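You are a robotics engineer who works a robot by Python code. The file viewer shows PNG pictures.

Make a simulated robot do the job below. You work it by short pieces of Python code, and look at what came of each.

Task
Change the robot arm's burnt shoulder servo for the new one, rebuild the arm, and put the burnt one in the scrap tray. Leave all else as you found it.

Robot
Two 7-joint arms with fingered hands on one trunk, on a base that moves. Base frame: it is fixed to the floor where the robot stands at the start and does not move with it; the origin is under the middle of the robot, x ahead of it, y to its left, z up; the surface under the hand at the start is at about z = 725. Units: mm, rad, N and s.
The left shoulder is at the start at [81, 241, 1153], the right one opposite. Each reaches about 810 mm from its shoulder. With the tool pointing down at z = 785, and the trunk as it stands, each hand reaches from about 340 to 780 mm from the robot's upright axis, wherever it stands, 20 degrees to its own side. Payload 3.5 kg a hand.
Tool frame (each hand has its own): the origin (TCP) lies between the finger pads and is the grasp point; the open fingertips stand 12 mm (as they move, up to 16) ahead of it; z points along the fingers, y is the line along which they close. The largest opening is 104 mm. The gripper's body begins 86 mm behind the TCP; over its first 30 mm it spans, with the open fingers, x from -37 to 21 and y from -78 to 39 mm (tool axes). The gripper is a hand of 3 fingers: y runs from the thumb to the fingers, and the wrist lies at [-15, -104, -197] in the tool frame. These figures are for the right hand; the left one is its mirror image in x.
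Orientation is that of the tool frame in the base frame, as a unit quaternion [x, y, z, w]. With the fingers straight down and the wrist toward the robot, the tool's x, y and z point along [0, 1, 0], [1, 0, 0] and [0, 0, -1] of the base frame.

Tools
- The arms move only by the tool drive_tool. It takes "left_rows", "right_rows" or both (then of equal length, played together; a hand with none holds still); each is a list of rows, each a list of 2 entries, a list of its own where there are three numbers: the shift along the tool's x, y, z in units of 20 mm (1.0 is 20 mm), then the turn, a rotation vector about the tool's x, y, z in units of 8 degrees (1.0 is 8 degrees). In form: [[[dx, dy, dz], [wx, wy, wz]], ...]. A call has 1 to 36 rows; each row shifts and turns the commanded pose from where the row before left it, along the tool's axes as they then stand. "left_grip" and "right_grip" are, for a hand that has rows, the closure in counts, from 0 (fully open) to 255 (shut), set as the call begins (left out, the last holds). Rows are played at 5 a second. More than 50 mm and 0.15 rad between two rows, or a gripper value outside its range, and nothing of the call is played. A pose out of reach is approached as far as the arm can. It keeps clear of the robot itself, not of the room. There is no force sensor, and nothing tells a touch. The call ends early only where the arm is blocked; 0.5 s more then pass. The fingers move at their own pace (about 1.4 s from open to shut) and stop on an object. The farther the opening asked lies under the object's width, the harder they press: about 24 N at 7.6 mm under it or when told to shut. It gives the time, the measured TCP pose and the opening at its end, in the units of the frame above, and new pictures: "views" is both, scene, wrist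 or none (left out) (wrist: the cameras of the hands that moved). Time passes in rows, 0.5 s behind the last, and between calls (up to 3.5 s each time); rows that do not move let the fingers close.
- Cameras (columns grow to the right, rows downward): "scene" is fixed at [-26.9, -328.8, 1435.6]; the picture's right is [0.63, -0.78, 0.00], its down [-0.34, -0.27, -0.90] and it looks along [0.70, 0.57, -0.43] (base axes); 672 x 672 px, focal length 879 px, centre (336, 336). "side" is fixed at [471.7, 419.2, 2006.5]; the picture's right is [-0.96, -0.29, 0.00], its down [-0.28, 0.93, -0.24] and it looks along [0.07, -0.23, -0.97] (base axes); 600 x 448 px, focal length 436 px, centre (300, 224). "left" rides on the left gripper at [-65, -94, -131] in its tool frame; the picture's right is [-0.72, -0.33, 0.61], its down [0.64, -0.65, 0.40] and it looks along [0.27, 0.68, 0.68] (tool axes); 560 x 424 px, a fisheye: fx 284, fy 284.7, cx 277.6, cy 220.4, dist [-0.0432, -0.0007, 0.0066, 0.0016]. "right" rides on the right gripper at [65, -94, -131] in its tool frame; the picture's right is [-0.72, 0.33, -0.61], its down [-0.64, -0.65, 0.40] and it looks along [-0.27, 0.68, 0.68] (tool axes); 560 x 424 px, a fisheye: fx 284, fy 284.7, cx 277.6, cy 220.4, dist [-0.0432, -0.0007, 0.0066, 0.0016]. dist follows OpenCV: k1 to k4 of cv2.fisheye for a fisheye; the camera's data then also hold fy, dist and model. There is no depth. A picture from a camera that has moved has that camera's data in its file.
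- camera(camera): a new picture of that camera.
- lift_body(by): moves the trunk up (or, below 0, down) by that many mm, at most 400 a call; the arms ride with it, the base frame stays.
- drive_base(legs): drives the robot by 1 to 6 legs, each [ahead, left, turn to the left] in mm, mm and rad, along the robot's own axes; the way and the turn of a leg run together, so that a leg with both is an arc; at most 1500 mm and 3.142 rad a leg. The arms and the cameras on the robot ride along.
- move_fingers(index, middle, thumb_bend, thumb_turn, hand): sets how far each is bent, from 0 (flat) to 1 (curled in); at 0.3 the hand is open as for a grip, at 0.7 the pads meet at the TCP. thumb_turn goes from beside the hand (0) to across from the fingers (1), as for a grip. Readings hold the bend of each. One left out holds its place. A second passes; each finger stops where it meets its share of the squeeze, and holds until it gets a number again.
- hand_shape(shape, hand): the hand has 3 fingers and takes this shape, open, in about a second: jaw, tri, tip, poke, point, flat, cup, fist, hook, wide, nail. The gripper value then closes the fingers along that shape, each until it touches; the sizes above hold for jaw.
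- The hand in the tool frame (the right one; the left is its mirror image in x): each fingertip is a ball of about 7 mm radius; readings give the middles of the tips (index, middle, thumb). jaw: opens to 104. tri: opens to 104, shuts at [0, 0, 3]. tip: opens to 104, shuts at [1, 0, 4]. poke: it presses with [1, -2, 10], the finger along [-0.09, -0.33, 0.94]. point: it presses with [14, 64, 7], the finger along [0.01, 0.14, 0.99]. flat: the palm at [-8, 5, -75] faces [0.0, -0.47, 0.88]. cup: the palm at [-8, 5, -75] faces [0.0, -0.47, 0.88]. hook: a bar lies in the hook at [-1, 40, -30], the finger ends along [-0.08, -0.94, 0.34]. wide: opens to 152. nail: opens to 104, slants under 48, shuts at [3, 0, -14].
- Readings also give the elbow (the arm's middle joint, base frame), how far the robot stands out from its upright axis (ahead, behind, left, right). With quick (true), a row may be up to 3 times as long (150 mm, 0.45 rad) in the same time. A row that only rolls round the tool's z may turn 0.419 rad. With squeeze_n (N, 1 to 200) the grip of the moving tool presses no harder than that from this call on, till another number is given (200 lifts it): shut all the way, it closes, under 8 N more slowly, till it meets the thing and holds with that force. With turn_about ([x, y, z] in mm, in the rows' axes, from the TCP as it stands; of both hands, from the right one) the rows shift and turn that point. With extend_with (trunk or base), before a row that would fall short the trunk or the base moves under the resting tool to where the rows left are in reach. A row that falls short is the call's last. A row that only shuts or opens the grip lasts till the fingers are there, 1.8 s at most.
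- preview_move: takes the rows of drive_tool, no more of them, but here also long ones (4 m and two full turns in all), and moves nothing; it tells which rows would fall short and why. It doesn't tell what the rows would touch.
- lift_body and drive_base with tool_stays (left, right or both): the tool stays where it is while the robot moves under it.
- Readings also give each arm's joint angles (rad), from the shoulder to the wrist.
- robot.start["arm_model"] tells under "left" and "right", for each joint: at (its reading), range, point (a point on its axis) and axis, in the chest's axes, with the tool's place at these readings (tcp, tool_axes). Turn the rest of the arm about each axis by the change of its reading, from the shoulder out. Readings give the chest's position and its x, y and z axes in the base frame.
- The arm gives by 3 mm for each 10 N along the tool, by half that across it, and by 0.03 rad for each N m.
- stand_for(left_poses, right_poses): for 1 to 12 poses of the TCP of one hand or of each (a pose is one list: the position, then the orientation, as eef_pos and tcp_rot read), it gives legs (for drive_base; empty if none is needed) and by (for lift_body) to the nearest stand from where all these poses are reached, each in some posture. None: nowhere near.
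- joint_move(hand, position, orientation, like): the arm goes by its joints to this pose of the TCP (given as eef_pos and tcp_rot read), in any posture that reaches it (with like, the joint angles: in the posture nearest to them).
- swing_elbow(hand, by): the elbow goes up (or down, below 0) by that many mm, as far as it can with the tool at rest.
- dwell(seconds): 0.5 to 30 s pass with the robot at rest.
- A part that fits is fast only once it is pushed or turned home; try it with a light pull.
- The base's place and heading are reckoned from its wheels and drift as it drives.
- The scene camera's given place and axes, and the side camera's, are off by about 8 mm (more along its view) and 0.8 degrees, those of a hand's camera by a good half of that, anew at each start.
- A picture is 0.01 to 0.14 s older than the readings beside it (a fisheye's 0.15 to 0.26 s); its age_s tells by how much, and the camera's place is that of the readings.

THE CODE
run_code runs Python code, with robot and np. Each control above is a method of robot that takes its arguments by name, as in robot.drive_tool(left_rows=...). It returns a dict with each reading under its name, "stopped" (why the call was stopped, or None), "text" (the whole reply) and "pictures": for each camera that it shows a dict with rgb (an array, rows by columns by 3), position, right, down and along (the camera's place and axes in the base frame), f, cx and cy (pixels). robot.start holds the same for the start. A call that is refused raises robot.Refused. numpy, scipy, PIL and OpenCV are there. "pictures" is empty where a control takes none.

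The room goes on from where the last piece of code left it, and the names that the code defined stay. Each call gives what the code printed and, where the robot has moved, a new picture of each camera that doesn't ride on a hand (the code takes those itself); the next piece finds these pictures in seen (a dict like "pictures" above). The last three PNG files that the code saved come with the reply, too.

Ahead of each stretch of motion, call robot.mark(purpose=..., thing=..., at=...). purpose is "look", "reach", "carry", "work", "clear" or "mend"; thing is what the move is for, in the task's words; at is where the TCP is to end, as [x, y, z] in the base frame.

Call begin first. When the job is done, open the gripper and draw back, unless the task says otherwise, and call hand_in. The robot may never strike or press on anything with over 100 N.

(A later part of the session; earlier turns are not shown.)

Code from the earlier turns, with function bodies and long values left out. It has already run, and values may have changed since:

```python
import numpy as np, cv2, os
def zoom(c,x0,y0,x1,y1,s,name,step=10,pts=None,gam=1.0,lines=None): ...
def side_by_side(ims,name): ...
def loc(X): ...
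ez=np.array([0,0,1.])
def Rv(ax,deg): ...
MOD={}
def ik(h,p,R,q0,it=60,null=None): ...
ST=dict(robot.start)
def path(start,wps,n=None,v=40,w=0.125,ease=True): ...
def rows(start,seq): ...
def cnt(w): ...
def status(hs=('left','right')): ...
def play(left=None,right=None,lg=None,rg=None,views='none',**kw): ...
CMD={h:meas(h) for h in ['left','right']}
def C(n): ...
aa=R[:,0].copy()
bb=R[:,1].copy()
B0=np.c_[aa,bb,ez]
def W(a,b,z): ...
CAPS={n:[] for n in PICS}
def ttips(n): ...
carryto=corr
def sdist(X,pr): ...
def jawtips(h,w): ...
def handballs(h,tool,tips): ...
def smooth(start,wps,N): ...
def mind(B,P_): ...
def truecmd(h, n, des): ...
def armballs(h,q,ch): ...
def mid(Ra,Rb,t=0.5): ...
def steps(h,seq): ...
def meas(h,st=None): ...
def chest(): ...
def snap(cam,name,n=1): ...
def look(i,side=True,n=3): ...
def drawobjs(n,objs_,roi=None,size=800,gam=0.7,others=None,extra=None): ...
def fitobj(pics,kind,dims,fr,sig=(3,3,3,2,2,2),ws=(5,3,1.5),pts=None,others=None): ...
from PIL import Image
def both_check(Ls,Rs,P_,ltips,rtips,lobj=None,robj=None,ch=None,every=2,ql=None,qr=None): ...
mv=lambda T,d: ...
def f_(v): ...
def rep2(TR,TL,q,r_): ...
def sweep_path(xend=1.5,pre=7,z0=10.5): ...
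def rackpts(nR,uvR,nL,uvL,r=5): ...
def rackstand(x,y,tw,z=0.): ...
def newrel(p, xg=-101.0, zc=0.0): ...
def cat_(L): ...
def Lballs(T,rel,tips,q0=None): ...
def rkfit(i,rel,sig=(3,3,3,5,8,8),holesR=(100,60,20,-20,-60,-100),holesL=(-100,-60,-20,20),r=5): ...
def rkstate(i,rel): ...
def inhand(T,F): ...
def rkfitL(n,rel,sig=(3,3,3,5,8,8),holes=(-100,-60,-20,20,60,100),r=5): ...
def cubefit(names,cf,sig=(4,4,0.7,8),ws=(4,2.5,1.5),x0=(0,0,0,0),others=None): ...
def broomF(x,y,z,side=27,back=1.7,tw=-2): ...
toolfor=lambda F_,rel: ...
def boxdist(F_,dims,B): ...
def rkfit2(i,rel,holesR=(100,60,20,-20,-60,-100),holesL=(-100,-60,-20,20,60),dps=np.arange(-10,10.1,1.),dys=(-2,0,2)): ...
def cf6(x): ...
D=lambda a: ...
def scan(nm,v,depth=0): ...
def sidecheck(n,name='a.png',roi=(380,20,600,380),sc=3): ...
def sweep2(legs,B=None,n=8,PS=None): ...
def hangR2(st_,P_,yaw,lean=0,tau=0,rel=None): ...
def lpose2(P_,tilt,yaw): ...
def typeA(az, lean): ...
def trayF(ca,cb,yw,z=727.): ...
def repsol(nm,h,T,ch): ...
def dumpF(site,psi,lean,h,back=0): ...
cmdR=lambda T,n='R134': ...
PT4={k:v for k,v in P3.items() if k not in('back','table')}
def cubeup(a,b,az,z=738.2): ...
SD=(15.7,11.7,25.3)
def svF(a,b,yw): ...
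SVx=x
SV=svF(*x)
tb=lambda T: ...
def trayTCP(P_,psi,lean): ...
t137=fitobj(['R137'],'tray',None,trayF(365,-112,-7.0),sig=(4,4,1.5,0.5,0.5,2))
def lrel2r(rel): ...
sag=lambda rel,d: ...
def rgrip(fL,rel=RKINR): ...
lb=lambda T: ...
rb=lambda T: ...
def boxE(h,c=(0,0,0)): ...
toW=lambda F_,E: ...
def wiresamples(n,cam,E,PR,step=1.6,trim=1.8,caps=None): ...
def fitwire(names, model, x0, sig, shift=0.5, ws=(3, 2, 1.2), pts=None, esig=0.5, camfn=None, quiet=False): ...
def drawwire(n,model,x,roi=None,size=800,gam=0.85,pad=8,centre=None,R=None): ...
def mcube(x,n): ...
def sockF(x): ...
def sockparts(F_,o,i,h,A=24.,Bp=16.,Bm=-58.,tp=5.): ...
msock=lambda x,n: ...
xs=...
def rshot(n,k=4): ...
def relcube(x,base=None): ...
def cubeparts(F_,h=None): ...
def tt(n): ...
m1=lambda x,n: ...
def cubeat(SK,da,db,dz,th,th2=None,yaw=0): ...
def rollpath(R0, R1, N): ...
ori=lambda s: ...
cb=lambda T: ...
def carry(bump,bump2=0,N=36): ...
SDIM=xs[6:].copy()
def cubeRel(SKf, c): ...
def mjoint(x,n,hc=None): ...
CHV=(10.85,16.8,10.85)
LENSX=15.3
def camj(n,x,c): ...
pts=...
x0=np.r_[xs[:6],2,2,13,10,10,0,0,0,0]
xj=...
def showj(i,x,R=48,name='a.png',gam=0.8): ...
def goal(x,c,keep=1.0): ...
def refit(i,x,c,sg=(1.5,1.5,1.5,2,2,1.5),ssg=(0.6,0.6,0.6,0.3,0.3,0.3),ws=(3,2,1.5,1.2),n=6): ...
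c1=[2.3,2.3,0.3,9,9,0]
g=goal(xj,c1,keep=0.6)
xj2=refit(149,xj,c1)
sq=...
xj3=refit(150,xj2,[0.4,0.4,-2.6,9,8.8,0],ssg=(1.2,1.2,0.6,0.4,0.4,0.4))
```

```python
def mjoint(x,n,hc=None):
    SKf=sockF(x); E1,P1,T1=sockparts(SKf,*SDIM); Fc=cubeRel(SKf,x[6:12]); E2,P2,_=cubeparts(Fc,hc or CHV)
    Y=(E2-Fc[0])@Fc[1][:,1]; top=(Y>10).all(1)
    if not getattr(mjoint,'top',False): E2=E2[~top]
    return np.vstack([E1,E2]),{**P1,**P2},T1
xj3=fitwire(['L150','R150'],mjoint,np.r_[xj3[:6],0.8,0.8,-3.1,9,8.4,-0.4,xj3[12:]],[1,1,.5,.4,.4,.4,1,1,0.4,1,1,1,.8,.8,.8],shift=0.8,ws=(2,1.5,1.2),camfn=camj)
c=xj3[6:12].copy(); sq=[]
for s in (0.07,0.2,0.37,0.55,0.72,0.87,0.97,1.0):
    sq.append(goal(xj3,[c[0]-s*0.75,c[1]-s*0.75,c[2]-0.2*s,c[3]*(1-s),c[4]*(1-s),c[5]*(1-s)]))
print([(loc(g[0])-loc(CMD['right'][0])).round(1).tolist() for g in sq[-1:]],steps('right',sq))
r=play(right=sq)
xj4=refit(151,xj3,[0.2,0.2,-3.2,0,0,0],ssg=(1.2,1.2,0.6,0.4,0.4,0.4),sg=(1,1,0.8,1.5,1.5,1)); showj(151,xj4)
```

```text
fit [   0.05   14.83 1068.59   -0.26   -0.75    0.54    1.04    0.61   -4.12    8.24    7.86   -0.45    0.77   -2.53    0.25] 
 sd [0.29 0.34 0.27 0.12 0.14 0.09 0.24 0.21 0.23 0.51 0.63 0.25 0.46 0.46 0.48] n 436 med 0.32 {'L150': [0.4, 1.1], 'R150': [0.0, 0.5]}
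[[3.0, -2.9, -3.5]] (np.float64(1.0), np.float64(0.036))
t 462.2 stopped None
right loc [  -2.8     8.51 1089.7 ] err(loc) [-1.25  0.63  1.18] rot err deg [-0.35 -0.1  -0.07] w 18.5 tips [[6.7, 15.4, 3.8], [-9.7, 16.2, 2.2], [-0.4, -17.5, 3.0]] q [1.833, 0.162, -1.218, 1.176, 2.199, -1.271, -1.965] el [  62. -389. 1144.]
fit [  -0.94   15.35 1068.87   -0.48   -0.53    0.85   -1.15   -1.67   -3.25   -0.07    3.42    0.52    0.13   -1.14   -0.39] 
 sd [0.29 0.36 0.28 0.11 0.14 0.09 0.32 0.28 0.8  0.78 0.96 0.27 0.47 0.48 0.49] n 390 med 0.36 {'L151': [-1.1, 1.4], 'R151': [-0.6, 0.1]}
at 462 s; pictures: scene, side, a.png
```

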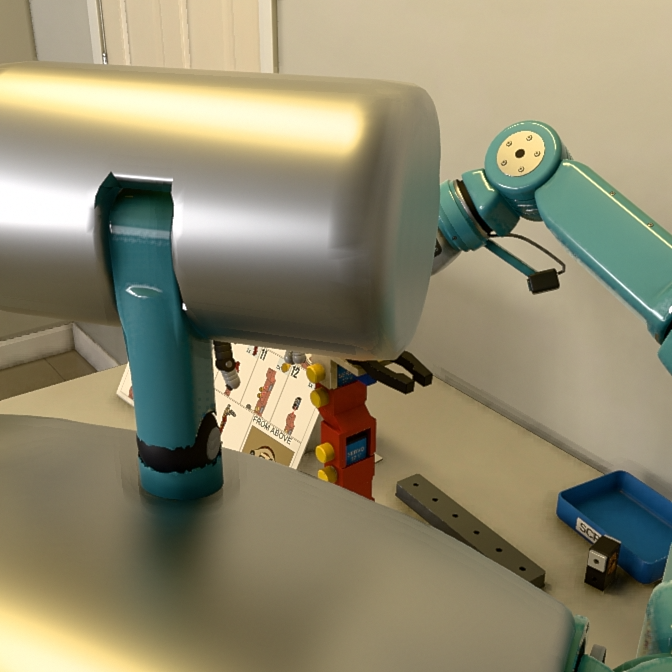

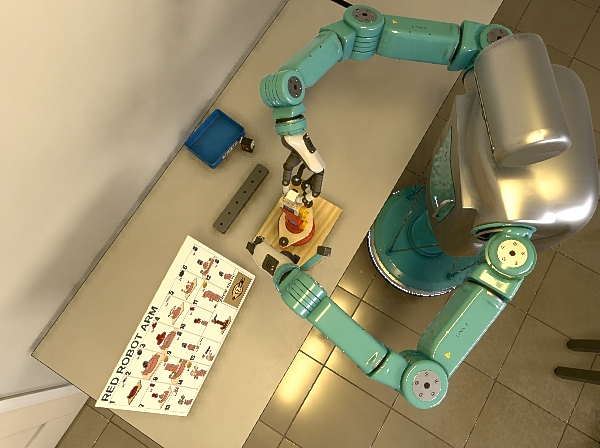

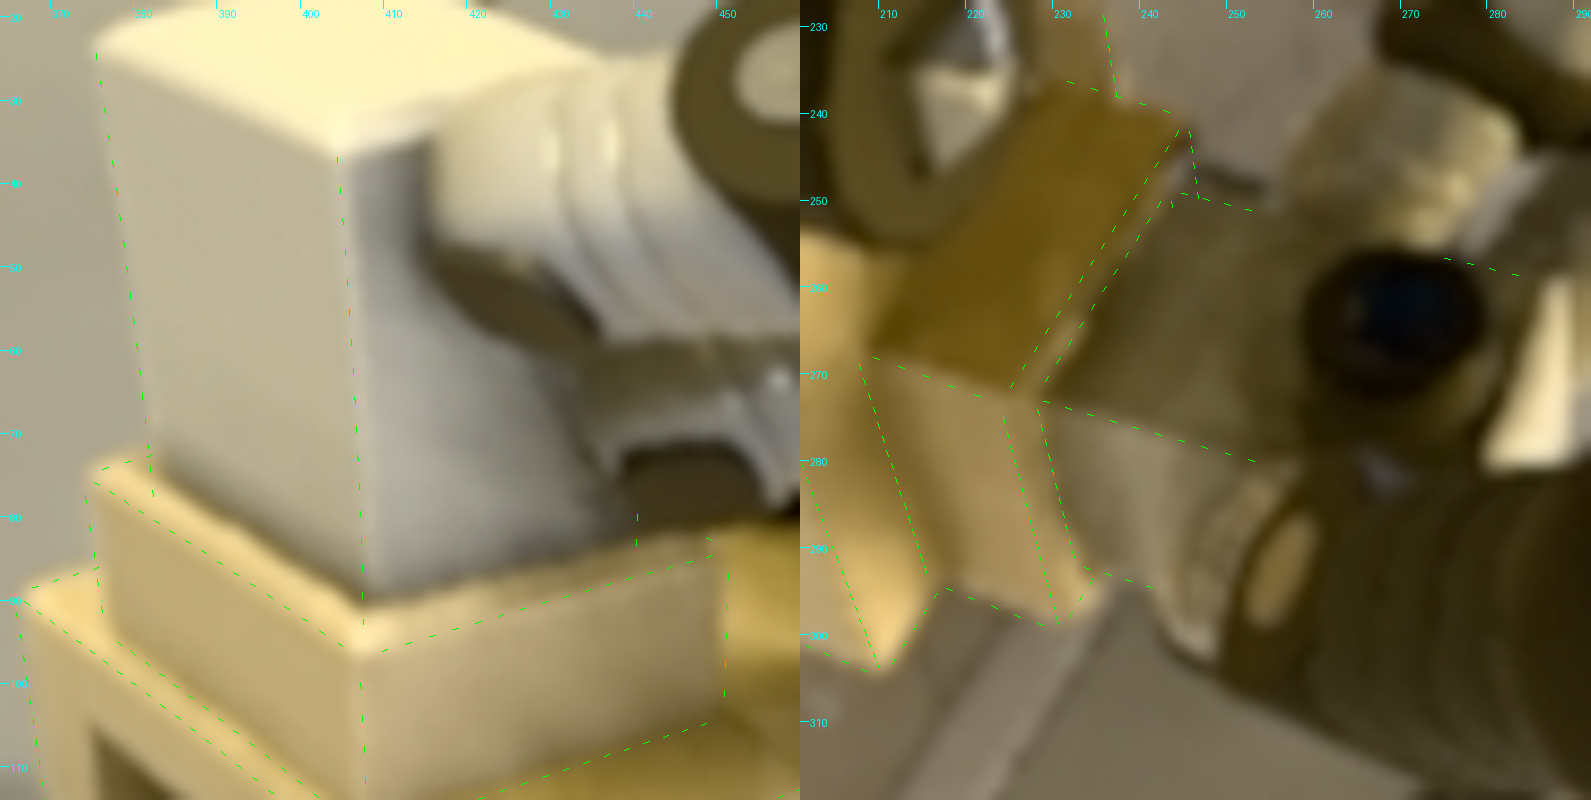

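```python
g0=CMD['right']; piv=W(0,15,1068)
def adj(d,rb=0.,ra=0.):
    D=Rv(bb,rb)@Rv(aa,ra); return piv+D@(g0[0]-piv)+aa*d[0]+bb*d[1]+ez*d[2],D@g0[1]
sq=[adj((0.3,-0.1,-0.7),0.4),adj((0.7,-0.3,-1.8),0.9),adj((1.1,-0.5,-3.0),1.2),adj((1.4,-0.6,-4.2),1.3),adj((1.5,-0.7,-5.0),1.3)]
r=play(right=sq)
xj5=refit(152,xj4,[0,0,-8,0,1,0],ssg=(1.2,1.2,0.6,0.4,0.4,0.4),sg=(0.4,0.4,0.8,1.5,1.5,1)); mjoint.top=True; showj(152,xj5); mjoint.top=False
```

```text
t 463.4 stopped None
right loc [  -1.37    8.15 1085.7 ] err(loc) [-1.79  0.96  2.15] rot err deg [ 0.25  0.04 -0.01] w 18.5 tips [[6.7, 15.4, 3.8], [-9.7, 16.2, 2.2], [-0.4, -17.5, 3.0]] q [1.81, 0.169, -1.208, 1.176, 2.206, -1.267, -1.974] el [  63. -390. 1141.]
fit [   0.19   15.43 1069.2    -0.36   -0.66    1.21   -0.78   -0.04   -8.2     1.89    2.96    2.23    0.71   -0.46   -0.95] 
 sd [0.34 0.39 0.3  0.14 0.16 0.13 0.28 0.25 0.8  0.74 1.   0.29 0.52 0.54 0.51] n 317 med 0.33 {'L152': [-0.4, 1.4], 'R152': [-0.3, 0.9]}
at 463 s; pictures: scene, side, a.png
```

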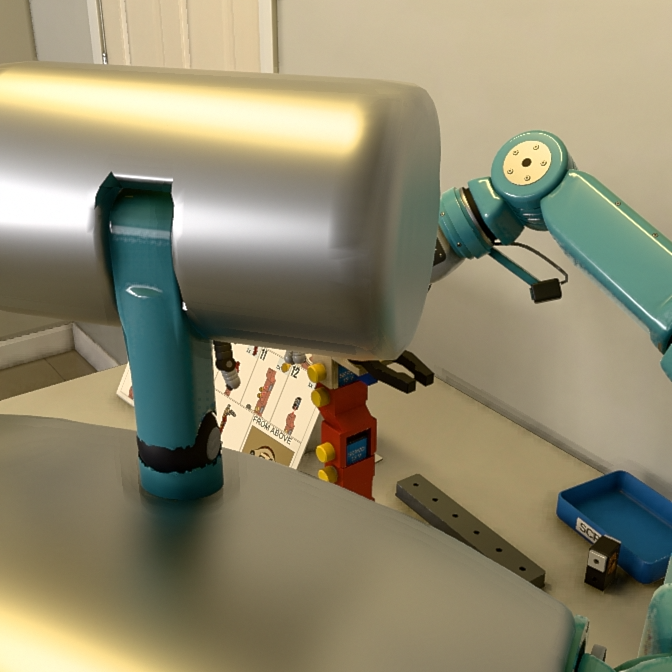

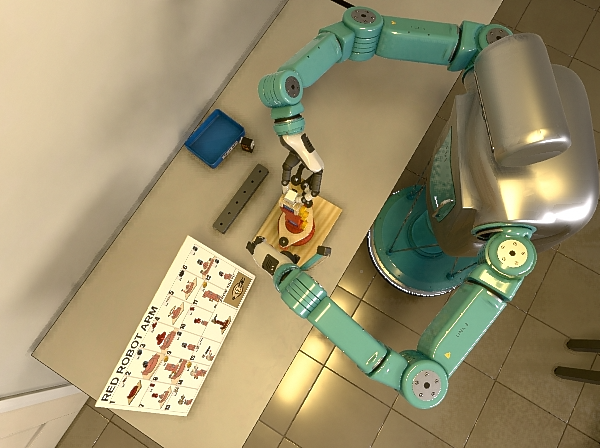

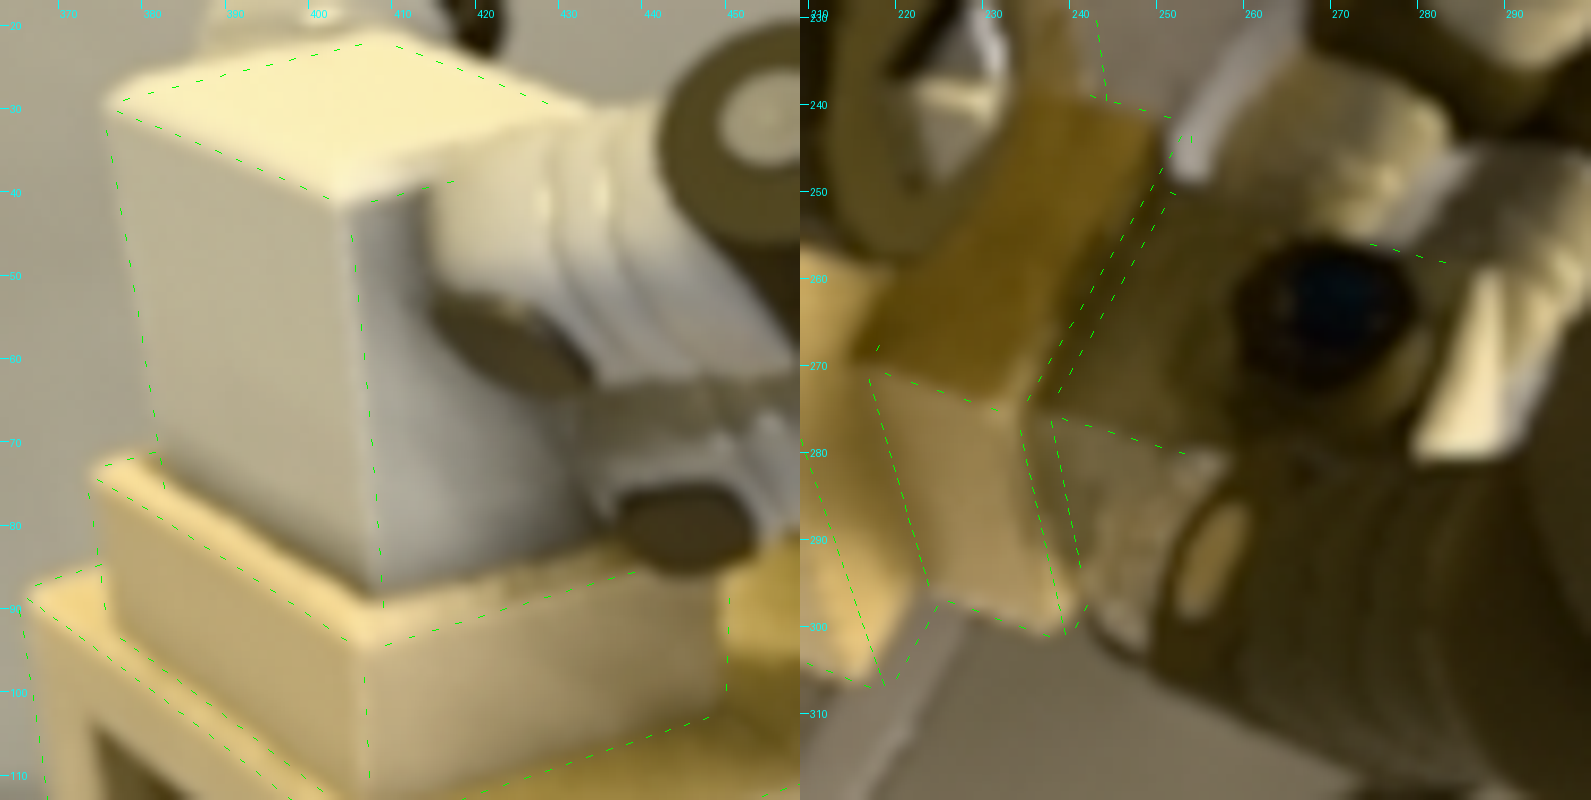

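```python
g=mv(CMD['right'],ez*0.6-bb*0.5+aa*0.3)
r=play(right=[g,g],rg=cnt(38))
xj6=refit(153,xj5,[0,0,-10,0,0,0],ssg=(1.5,1.5,0.6,0.5,0.5,0.8),sg=(0.3,0.3,3,0.7,0.7,0.7)); mjoint.top=True; showj(153,xj6); mjoint.top=False
```

```text
t 465.0 stopped None
right loc [  -0.77    8.2  1085.3 ] err(loc) [-1.48  1.51  1.15] rot err deg [ 0.25  0.04 -0.01] w 36.1 tips [[5.7, 26.3, 3.8], [-10.5, 25.8, 3.7], [0.0, -27.3, 2.7]] q [1.808, 0.173, -1.208, 1.176, 2.206, -1.267, -1.976] el [  63. -390. 1140.]
fit [   0.12   14.67 1069.2    -0.17   -0.65    1.11   -0.14   -0.21  -10.26    0.27    0.42    0.11    0.2     0.11   -1.03] 
 sd [0.29 0.36 0.27 0.11 0.14 0.1  0.21 0.19 3.   0.45 0.51 0.24 0.47 0.46 0.49] n 380 med 0.28 {'L153': [-0.2, 1.4], 'R153': [-0.8, 0.7]}
at 465 s; pictures: scene, side, a.png
```

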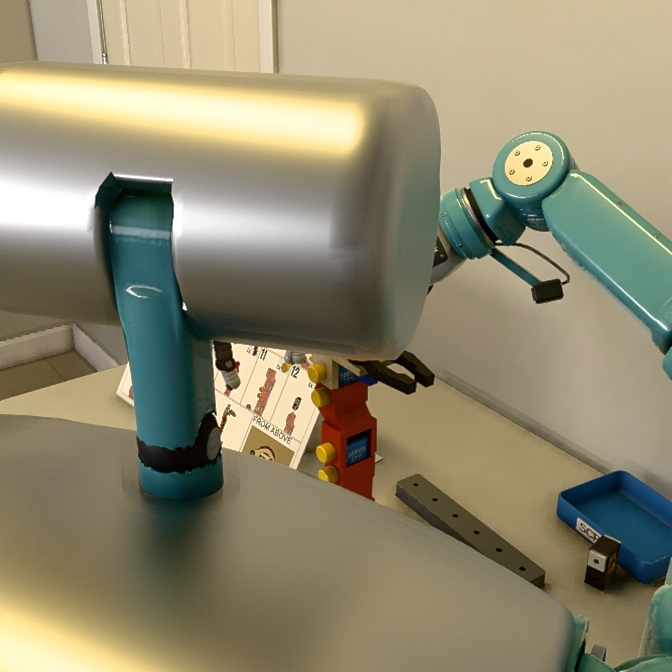

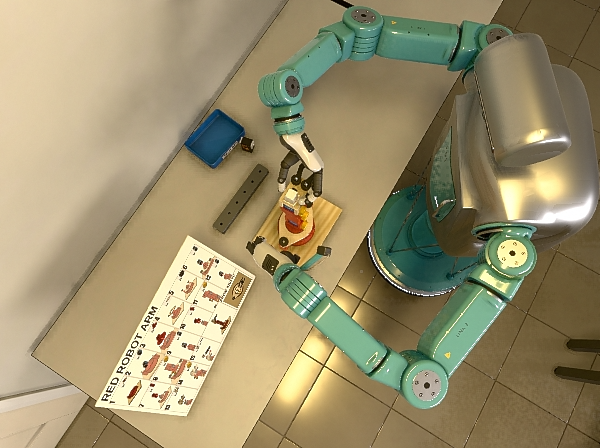

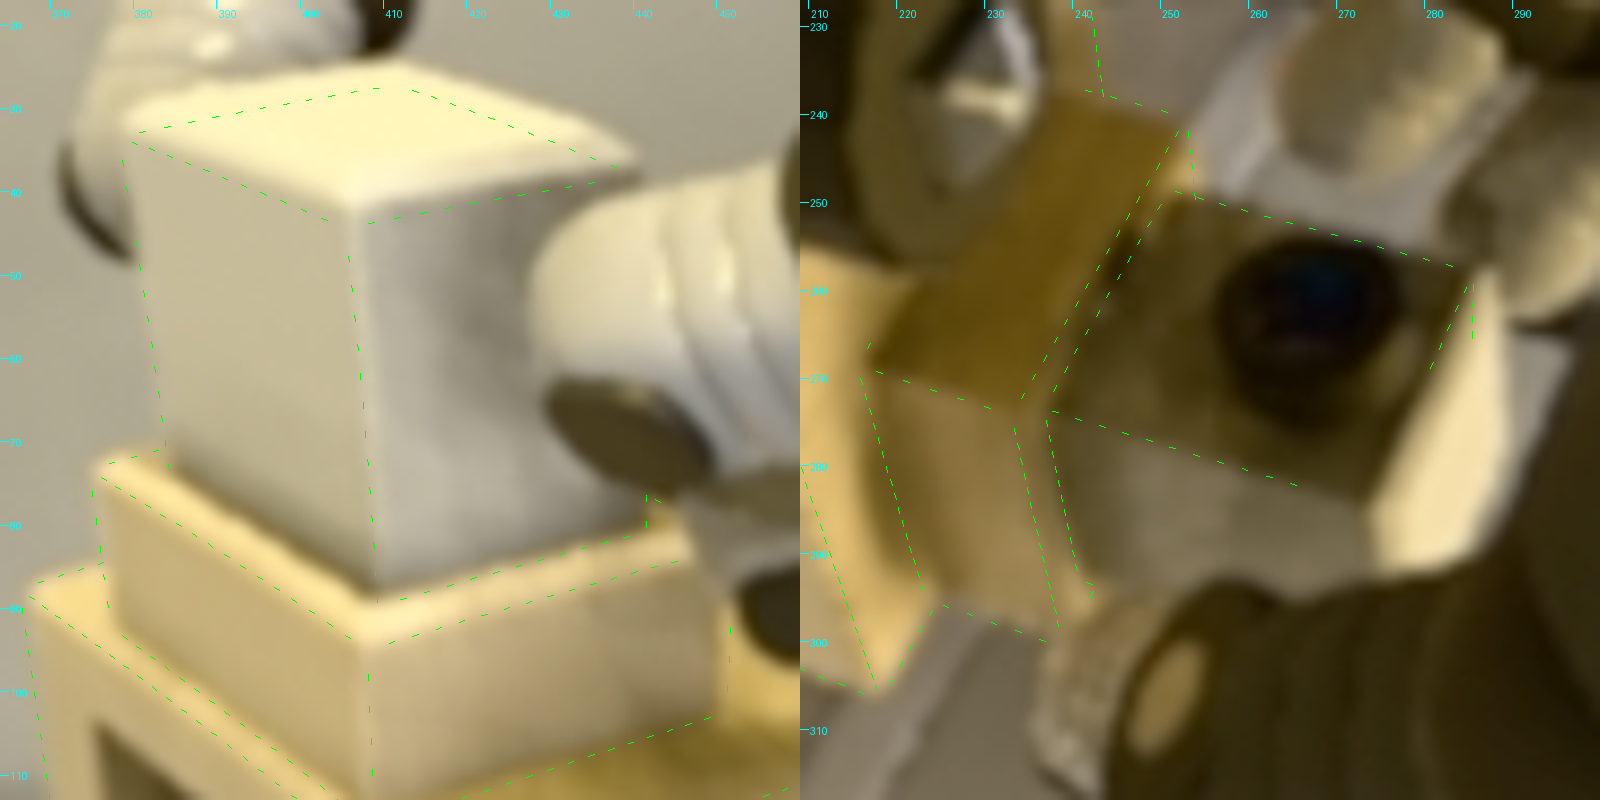

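```python
mjoint.top=True
def mj2(x,n): return mjoint(np.r_[x,0,0,0],n)
for n in('S','L2'):
    if n not in CAPS: CAPS[n]=[]
xa=fitwire(['S','L2'],mj2,np.r_[xs[:6],0.1,0.1,-11,0,0,0],[3,3,3,1.5,1.5,1.5,0.3,0.3,3,0.5,0.5,0.5],shift=1.5,ws=(4,3,2,1.5,1.2))
a=[drawwire(n,mj2,xa,centre=sockF(xa)[0]+ez*8,R=36,size=520) for n in('S','L2')]
xb=fitwire(['L153','R153'],mjoint,np.r_[xj6[:6],0.1,0.1,-9,0,0,0,xj6[12:]],[1,1,1,.5,.5,.5,0.3,0.3,3,0.7,0.7,0.7,.8,.8,.8],shift=0.8,ws=(3,2,1.5,1.2),camfn=camj)
a+=[drawwire('L153',mjoint,xb,centre=sockF(xb)[0]+ez*8,R=48,size=520)]
side_by_side(a,'a.png')
```

```text
fit [   1.51   16.19 1068.18    0.39    0.01   -0.31    0.27    0.11   -9.31   -0.59    0.37    0.64] 
 sd [0.58 0.43 0.6  0.16 0.19 0.18 0.15 0.16 0.14 0.33 0.31 0.3 ] n 422 med 0.19 {'S': [0.5, -0.0], 'L2': [1.9, 2.5]}
fit [  -0.35   15.16 1069.29   -0.24   -0.7     1.1     0.19   -0.09   -9.17    0.85    1.7     0.1    -0.25    0.45   -0.76] 
 sd [0.27 0.32 0.28 0.11 0.14 0.09 0.19 0.17 0.12 0.25 0.26 0.23 0.46 0.44 0.49] n 432 med 0.29 {'L153': [0.1, 0.9], 'R153': [-0.7, 0.7]}
at 465 s; pictures: a.png
```

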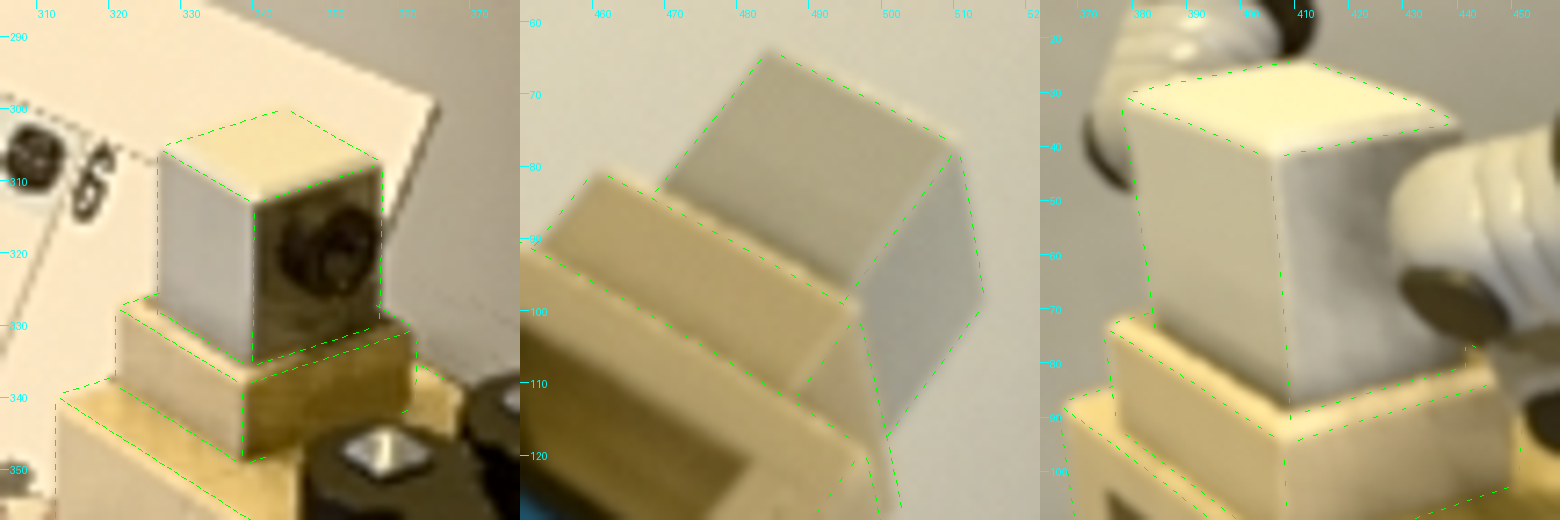

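```python
SKb=sockF(xb); topc=SKb[0]+SKb[1]@[0,0,24.4]; tipI=ttips('R153')[0]+B0@xb[12:15]
d=topc+ez*7-tipI; print(loc(topc),loc(tipI),(B0.T@d).round(1))
g0=CMD['right']; dz=d[2]; dh=d*[1,1,0]
sq=[mv(g0,ez*z_+dh*s) for z_,s in((4,0),(14,0),(dz+3,0.05),(dz+8,0.35),(dz+8,0.75),(dz+5,0.97),(dz+2,1),(dz-0.5,1),(dz-2.2,1))]
print(steps('right',sq))
PTc={'cube':('box',topc-ez*12,SKb[1],np.array([11,11,12.])),'jaws':PT4['jaws']}
for T in sq: Tt=mv(tt('R153'),T[0]-g0[0]); print([round(float(sdist(np.array([Tt[0]+Tt[1]@t]),PTc['cube'])[0]-7),1) for t in ST['right_fingertips']],end=' ')
r=play(right=sq)
look(154,side=False)
xc_=fitwire(['L154'],mj2,xb[:12],[1,1,1,.5,.5,.5,0.3,0.3,1.5,0.7,0.7,0.7],shift=0.8,ws=(3,2,1.5,1.2))
drawwire('L154',mj2,xc_,centre=sockF(xc_)[0]+ez*12,R=60,size=800).save('a.png')
```

```text
[  -0.65   15.26 1093.69] [ -27.06    6.37 1077.01] [26.4  8.9 23.7]
(np.float64(12.8), np.float64(0.0))
[8.3, 8.3, 9.1] [8.2, 11.5, 9.8] [10.6, 19.9, 17.5] [9.9, 21.7, 26.7] [8.8, 21.0, 35.3] [5.8, 17.9, 39.1] [2.8, 14.9, 38.7] [0.3, 12.4, 37.9] [-1.4, 10.7, 37.4] t 467.3 stopped None
right loc [  26.69   15.9  1109.2 ] err(loc) [-0.44  0.32  3.58] rot err deg [ 0.39  0.34 -0.14] w 38.4 tips [[4.5, 25.6, 2.5], [-10.5, 25.8, 3.7], [0.0, -27.3, 2.7]] q [1.859, 0.087, -1.157, 0.941, 2.213, -1.393, -2.058] el [  51. -368. 1153.]
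fit [   0.99   14.01 1068.5    -0.51   -0.19    1.26   -0.11   -0.06   -8.97    1.05    1.79   -0.6 ] 
 sd [0.35 0.38 0.37 0.17 0.21 0.15 0.24 0.2  0.15 0.33 0.34 0.35] n 267 med 0.28 {'L154': [0.4, 0.5]}
at 467 s; pictures: scene, side, a.png
```

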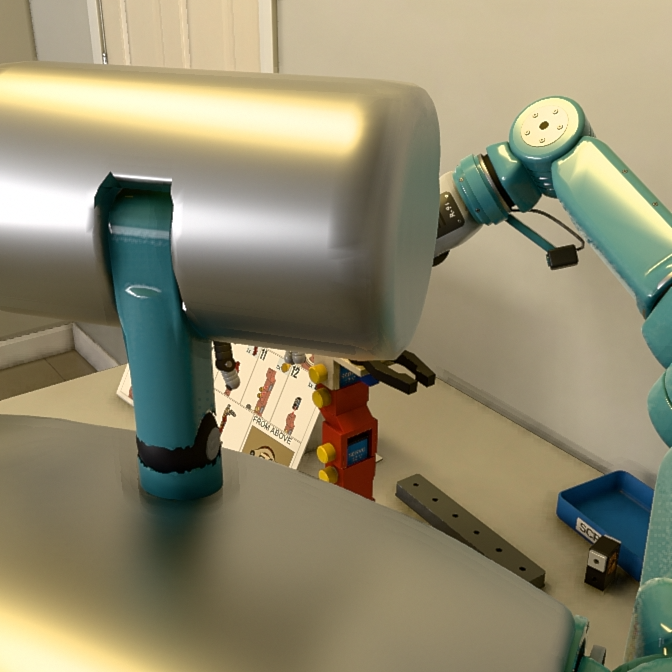

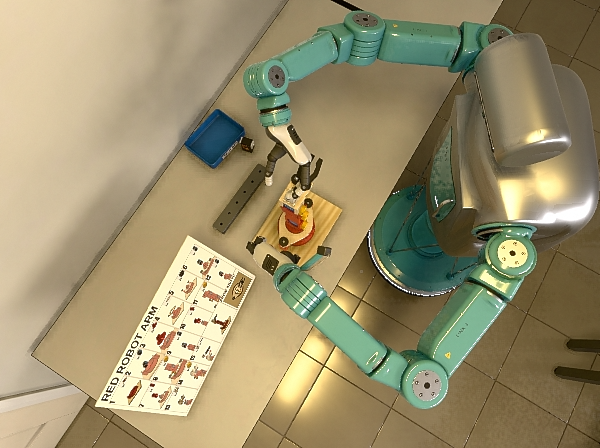

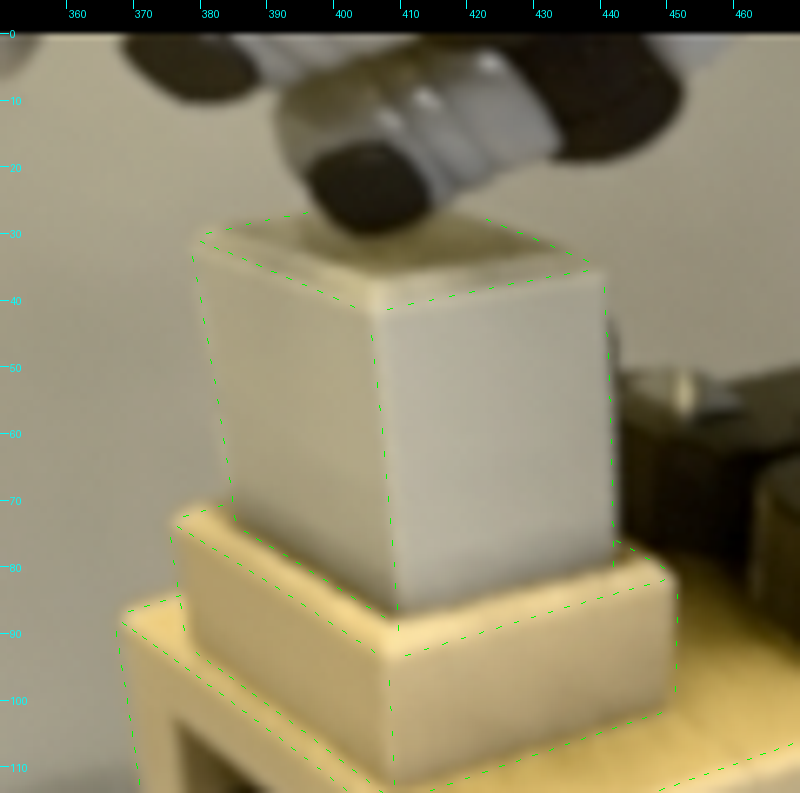

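```python
PT7={k:v for k,v in PT4.items() if k!='cube'}; PT7['cam']=('box',topc-ez*12,SKb[1],np.array([11,16,12.]))
GS=(SV[0]+SV[1]@[-3,0.8,10.7],typeA(90+SVx[2],45)); print(loc(GS[0]),((GS[0]+np.array(jawtips('right',22))@GS[1].T-SV[0])@SV[1]).round(1).tolist())
PGS=mv(GS,-GS[1][:,2]*48); g0=CMD['right']
def trackq(h,seq,k=0.02):
    q_=np.array(ST[h+'_joint angles']); rng=MOD[h]['rng']; m_=rng.mean(1); half=(rng[:,1]-rng[:,0])/2; QQ=[]; c_=chest(); E=[]
    for T_ in seq: q_,e=ik(h,c_[1].T@(T_[0]-c_[0]),c_[1].T@T_[1],q_,it=12,null=lambda q:-k*((q-m_)/half)**3); QQ.append(q_); E.append(e)
    return np.array(QQ),max(E)
Rs=path(g0,[mv(g0,ez*22+aa*6-bb*4),(W(110,-55,1125),mid(g0[1],PGS[1],0.15)),(W(200,-135,1010),mid(g0[1],PGS[1],0.5)),(W(222,-155,880),mid(g0[1],PGS[1],0.85)),PGS],n=20)
QQ,e=trackq('right',Rs); print(e,np.abs(np.diff(QQ,axis=0)).max(0).round(2))
for T,q_ in zip(Rs,QQ): print(loc(T[0]).round(),q_.round(2),mind(handballs('right',T,jawtips('right',44)),PT7),mind(armballs('right',q_,chest()),PT7))
print(robot.preview_move(right_rows=rows(CMD['right'],Rs+[GS]))['text'].split('\n')[0][:300],steps('right',Rs))
```

```text
[ 260.54 -146.19  763.  ] [[-4.4, 18.8, 3.6], [7.6, 18.8, 15.6], [-0.9, -18.2, 8.6]]
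4.741758411481465e-06 [0.08 0.08 0.04 0.08 0.2  0.09 0.2 ]
[  29.   15. 1115.] [ 1.87  0.07 -1.14  0.91  2.2  -1.42 -2.06] (5, 'cam', 'index') (126, 'jaws', 'wrist')
[  36.   10. 1128.] [ 1.89  0.08 -1.12  0.88  2.19 -1.45 -2.05] (18, 'cam', 'index') (140, 'jaws', 'wrist')
[  55.   -7. 1127.] [ 1.87  0.15 -1.1   0.96  2.17 -1.43 -2.  ] (23, 'cam', 'index') (146, 'jaws', 'wrist')
[  81.  -29. 1126.] [ 1.85  0.23 -1.08  1.01  2.15 -1.42 -1.97] (44, 'jaws', 'index') (159, 'jaws', 'wrist')
[ 105.  -51. 1125.] [ 1.83  0.31 -1.07  1.05  2.13 -1.42 -1.94] (58, 'jaws', 'index') (174, 'jaws', 'wrist')
[ 125.  -68. 1120.] [ 1.81  0.38 -1.06  1.12  2.1  -1.38 -1.89] (69, 'jaws', 'index') (183, 'jaws', 'wrist')
[ 144.  -85. 1106.] [ 1.77  0.46 -1.06  1.2   2.06 -1.32 -1.84] (77, 'jaws', 'index') (188, 'jaws', 'wrist')
[ 163. -102. 1083.] [ 1.71  0.53 -1.05  1.28  2.02 -1.26 -1.79] (84, 'jaws', 'index') (190, 'jaws', 'wrist')
[ 179. -116. 1058.] [ 1.65  0.6  -1.06  1.35  1.97 -1.18 -1.75] (97, 'jaws', 'index') (191, 'jaws', 'wrist')
[ 192. -128. 1031.] [ 1.59  0.66 -1.07  1.42  1.91 -1.1  -1.7 ] (111, 'jaws', 'index') (190, 'jaws', 'wrist')
[ 201. -136. 1007.] [ 1.54  0.7  -1.08  1.48  1.84 -1.01 -1.62] (123, 'jaws', 'index') (188, 'jaws', 'wrist')
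[ 207. -142.  984.] [ 1.5   0.74 -1.11  1.55  1.75 -0.92 -1.52] (128, 'jaws', 'palm') (184, 'jaws', 'wrist')
[ 212. -147.  961.] [ 1.46  0.77 -1.15  1.6   1.64 -0.83 -1.39] (133, 'jaws', 'palm') (180, 'jaws', 'wrist')
[ 216. -151.  936.] [ 1.43  0.79 -1.19  1.65  1.5  -0.75 -1.24] (140, 'jaws', 'palm') (176, 'jaws', 'wrist')
[ 219. -154.  911.] [ 1.39  0.79 -1.23  1.68  1.33 -0.68 -1.06] (124, 'burnt', 'thumb') (173, 'jaws', 'wrist')
[ 222. -155.  885.] [ 1.35  0.78 -1.25  1.69  1.13 -0.65 -0.86] (98, 'burnt', 'index') (170, 'jaws', 'wrist')
[ 224. -155.  857.] [ 1.28  0.75 -1.25  1.68  0.94 -0.63 -0.7 ] (71, 'burnt', 'index') (172, 'jaws', 'wrist')
[ 226. -154.  828.] [ 1.2   0.71 -1.23  1.65  0.77 -0.63 -0.57] (44, 'burnt', 'index') (165, 'burnt', 'wrist')
[ 227. -154.  805.] [ 1.14  0.67 -1.2   1.62  0.64 -0.64 -0.48] (26, 'burnt', 'index') (147, 'burnt', 'wrist')
[ 227. -154.  797.] [ 1.12  0.66 -1.19  1.61  0.6  -0.64 -0.46] (21, 'burnt', 'thumb') (142, 'burnt', 'wrist')
every row is in reach (np.float64(34.4), np.float64(0.092))
at 467 s; pictures: scene, side
```

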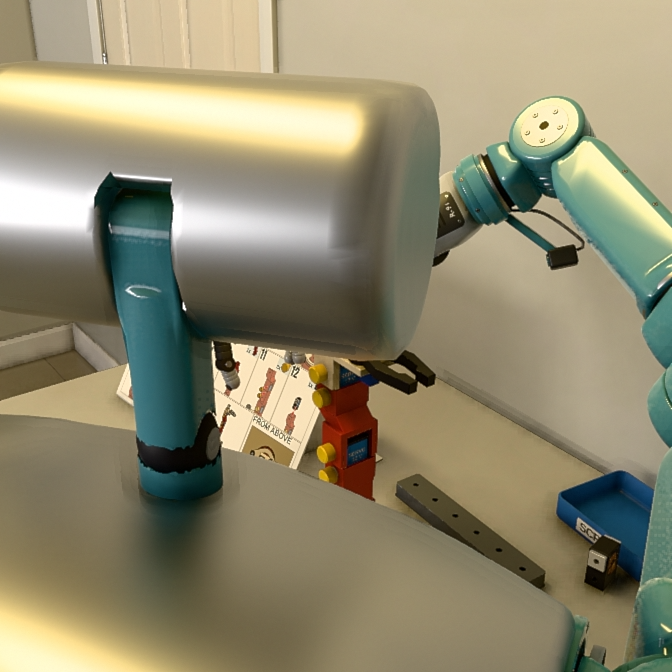

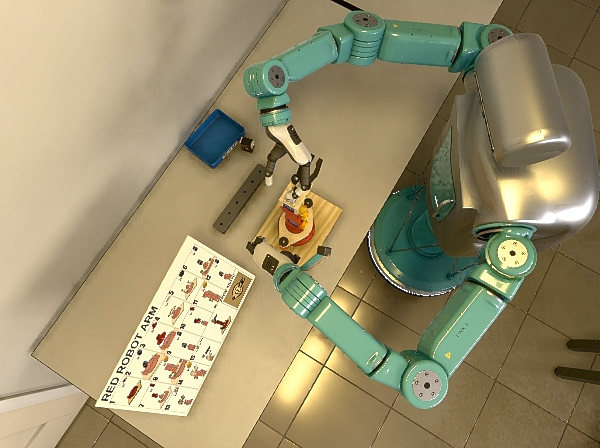

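```python
import inspect, time
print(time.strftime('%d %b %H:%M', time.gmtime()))
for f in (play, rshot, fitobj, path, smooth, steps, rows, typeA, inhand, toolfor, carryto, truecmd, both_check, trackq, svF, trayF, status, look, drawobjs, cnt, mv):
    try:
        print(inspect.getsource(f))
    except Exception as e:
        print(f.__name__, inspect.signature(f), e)
print(len(Rs)); print(np.round(np.array(Rs).reshape(len(Rs),-1),2))
print(loc(PGS[:3,3]), loc(GS[:3,3]))
print(SV, SD, t137)
```

```text
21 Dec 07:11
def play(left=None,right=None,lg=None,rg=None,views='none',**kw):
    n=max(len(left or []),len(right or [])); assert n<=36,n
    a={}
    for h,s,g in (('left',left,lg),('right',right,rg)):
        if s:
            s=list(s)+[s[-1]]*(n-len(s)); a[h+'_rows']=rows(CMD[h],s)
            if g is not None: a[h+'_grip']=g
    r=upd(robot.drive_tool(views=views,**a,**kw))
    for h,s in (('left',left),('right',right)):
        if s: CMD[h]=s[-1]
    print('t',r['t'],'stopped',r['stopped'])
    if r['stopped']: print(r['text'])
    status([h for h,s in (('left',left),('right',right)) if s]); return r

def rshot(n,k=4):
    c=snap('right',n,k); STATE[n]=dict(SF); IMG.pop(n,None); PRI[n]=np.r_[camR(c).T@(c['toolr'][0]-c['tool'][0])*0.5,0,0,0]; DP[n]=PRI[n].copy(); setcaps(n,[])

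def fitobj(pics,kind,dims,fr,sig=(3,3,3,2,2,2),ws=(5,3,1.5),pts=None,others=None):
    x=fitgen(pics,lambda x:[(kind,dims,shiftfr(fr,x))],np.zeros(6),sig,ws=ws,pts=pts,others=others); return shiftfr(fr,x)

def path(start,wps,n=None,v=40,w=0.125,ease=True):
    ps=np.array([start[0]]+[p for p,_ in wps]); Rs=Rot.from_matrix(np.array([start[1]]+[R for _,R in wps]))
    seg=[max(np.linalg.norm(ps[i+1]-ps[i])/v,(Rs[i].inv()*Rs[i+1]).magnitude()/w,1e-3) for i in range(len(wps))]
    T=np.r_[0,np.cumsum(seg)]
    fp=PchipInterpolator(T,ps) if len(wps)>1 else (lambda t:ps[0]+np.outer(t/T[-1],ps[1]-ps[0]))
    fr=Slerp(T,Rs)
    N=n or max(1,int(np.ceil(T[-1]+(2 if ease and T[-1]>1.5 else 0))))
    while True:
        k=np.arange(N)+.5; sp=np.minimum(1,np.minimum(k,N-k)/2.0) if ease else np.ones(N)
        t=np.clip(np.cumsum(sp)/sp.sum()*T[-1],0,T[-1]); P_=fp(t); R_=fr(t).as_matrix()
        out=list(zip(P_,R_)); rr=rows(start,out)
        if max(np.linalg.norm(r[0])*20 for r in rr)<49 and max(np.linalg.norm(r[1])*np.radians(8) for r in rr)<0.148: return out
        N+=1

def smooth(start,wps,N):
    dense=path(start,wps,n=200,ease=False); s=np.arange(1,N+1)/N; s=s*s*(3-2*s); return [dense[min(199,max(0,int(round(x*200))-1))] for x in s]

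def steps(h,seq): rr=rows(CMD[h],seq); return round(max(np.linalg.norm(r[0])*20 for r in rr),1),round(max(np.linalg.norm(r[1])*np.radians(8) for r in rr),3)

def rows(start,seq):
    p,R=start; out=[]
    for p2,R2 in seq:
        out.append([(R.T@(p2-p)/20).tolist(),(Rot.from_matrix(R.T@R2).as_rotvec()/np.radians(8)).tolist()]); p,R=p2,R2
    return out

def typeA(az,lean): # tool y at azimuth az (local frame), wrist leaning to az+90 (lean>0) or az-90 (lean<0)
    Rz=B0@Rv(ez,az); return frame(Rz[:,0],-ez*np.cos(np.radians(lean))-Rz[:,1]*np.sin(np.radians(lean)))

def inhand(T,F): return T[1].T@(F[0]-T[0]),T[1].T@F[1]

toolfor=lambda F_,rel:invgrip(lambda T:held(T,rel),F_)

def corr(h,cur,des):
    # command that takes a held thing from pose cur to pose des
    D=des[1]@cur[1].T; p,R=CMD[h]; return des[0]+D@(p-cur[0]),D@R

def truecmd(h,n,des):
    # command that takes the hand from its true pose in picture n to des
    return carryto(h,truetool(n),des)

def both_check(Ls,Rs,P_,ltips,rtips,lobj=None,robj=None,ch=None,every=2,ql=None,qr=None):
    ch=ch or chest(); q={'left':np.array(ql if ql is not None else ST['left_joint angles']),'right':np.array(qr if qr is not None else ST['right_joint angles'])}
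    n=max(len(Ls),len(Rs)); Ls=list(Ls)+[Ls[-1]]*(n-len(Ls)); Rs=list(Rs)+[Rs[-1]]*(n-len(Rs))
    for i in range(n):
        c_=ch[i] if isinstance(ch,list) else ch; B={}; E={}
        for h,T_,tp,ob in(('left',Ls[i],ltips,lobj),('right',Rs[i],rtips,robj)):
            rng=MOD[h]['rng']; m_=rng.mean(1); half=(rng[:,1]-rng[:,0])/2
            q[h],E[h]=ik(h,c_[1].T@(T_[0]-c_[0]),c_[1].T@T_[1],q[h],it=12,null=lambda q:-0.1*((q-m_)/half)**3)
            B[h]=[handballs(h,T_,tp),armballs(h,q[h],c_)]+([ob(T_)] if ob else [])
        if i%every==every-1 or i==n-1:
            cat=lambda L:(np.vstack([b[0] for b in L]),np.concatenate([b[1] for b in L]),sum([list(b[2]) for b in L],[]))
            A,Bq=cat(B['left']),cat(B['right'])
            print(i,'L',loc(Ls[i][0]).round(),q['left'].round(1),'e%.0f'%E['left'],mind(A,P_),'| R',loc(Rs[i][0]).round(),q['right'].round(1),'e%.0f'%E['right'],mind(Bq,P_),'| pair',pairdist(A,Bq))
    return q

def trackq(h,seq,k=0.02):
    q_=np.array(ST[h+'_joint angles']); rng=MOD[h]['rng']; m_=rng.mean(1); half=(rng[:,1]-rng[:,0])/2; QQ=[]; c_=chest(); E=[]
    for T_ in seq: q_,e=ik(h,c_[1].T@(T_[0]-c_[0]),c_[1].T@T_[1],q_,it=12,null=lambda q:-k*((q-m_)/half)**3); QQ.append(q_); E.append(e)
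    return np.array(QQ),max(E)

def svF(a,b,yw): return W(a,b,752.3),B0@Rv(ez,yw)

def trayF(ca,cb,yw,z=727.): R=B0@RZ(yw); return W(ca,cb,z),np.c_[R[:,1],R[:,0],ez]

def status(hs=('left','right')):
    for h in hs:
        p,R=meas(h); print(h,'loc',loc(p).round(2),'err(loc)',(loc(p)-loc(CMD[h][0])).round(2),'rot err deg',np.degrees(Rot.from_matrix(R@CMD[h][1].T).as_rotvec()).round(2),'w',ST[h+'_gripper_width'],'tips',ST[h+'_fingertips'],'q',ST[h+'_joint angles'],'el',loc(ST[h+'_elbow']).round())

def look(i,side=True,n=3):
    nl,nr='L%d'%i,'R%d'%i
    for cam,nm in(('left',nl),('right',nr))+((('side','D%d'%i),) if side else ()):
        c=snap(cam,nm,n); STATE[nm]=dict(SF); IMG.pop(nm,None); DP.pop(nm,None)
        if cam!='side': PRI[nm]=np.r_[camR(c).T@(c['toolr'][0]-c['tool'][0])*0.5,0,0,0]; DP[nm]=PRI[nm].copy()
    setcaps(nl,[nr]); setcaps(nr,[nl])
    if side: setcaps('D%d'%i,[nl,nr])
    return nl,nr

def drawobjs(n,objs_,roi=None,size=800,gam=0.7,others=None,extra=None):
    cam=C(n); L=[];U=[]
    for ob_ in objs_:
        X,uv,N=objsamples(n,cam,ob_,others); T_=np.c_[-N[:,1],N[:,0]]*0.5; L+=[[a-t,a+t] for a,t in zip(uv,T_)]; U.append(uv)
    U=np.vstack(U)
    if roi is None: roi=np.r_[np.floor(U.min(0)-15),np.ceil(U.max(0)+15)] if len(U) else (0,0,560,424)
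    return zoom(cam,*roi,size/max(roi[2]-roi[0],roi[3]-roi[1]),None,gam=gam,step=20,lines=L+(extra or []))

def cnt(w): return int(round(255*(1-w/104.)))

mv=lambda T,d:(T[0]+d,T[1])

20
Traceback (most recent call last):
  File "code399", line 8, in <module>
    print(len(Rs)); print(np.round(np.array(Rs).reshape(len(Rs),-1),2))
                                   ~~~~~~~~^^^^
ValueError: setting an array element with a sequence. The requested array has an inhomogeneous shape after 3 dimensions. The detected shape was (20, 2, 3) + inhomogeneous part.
at 467 s; pictures: none, as the robot has not moved
```

```python
for T in Rs: print(loc(T[0]).round(1), (B0.T@T[1][:,2]).round(2), (B0.T@T[1][:,1]).round(2))
print('CMD',loc(CMD['right'][0]).round(1))
print(loc(PGS[0]), loc(GS[0]))
print(loc(SV[0]), SD, loc(t137[0]), B0.T@t137[1])
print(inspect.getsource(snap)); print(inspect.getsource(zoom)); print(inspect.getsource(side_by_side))
print([ (p[0] if isinstance(p[0],str) else '?') for p in PT7] if isinstance(PT7,list) else type(PT7))
```

```text
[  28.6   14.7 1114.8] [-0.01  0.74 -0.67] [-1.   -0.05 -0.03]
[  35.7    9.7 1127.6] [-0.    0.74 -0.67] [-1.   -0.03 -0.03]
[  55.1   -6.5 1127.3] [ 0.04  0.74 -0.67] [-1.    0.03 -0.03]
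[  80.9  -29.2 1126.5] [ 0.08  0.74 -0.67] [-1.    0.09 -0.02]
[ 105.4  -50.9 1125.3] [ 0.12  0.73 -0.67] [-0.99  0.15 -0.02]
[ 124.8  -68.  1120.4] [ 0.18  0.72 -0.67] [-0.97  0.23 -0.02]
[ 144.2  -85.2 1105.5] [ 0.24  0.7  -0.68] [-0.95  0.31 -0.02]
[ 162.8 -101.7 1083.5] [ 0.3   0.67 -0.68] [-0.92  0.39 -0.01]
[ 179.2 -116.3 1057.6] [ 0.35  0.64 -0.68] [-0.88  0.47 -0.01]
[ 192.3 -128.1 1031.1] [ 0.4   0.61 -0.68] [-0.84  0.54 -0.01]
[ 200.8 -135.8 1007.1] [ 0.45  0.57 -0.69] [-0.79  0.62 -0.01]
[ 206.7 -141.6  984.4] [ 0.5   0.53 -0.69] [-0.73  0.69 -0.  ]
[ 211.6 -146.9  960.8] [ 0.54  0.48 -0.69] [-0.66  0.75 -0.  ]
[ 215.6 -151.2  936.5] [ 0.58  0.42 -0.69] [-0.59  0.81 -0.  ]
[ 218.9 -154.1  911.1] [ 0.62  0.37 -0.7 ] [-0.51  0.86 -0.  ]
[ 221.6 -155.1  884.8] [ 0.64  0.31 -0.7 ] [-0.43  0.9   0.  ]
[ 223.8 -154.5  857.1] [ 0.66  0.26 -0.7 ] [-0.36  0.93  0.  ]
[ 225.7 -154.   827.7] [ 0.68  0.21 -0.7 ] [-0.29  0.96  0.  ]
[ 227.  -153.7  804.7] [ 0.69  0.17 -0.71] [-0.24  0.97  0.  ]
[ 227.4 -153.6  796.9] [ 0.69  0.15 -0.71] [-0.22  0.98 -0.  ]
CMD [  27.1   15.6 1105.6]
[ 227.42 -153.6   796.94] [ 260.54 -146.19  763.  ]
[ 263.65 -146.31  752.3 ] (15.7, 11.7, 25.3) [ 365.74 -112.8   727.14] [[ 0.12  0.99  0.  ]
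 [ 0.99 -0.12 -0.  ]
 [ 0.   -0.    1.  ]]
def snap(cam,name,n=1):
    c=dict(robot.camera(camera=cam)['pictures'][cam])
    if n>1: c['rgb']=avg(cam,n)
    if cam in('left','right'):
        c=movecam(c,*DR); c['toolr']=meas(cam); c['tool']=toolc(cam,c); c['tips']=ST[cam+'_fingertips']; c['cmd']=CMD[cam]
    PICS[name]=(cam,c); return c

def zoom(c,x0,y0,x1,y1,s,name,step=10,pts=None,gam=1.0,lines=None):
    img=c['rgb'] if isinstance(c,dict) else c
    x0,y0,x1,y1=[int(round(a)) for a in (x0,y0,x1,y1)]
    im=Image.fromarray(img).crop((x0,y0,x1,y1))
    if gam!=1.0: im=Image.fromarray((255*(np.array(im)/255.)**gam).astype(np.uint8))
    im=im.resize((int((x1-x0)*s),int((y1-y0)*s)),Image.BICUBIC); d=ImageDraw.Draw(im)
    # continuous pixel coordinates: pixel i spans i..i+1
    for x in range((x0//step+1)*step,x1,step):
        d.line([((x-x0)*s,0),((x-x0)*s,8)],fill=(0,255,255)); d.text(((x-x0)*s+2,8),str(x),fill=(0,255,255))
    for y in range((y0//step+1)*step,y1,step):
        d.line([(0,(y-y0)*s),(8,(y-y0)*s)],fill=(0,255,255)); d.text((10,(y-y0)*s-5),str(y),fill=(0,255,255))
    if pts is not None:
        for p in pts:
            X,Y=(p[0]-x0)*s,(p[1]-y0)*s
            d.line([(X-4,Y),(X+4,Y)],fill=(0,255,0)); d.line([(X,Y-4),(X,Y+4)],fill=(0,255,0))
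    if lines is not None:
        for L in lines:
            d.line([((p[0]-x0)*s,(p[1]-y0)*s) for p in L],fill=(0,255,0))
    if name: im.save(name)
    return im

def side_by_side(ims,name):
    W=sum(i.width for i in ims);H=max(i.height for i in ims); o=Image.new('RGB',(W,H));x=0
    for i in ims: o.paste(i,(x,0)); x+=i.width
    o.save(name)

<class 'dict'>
at 467 s; pictures: none, as the robot has not moved
```

```python
robot.mark(purpose='reach',thing='burnt servo',at=list(map(float,GS[0])))
r=play(right=Rs)
look(155)
SV2=fitobj(['R155'],'box',SD,SV,sig=(3,3,0.5,0.3,0.3,4))
print(loc(SV2[0]), np.degrees(np.arctan2(*(B0.T@SV2[1][:,0])[[1,0]])))
im=drawobjs('R155',[('box',SD,SV2)],size=600)
side_by_side([im,Image.fromarray(C('R155')['rgb'])],'a.png')
Image.fromarray(C('L155')['rgb']).resize((1120,848),Image.BICUBIC).save('b.png')
```

```text
t 471.8 stopped None
right loc [ 226.86 -153.25  799.  ] err(loc) [-0.56  0.35  2.06] rot err deg [-0.    0.08 -0.05] w 37.9 tips [[5.9, 25.8, 4.1], [-10.5, 25.8, 3.7], [0.0, -27.3, 2.7]] q [1.262, 0.696, -1.396, 1.621, 0.562, -0.583, -0.272] el [  62. -557.  999.]
fit [ 0.24  3.06 -0.12 -0.22 -0.36 -2.84] sd [0.56 0.5  0.36 0.27 0.27 0.74] n 46 med 0.30
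[ 263.88 -143.25  752.18] 9.781405996536957
at 472 s; pictures: scene, side, a.png, b.png
```

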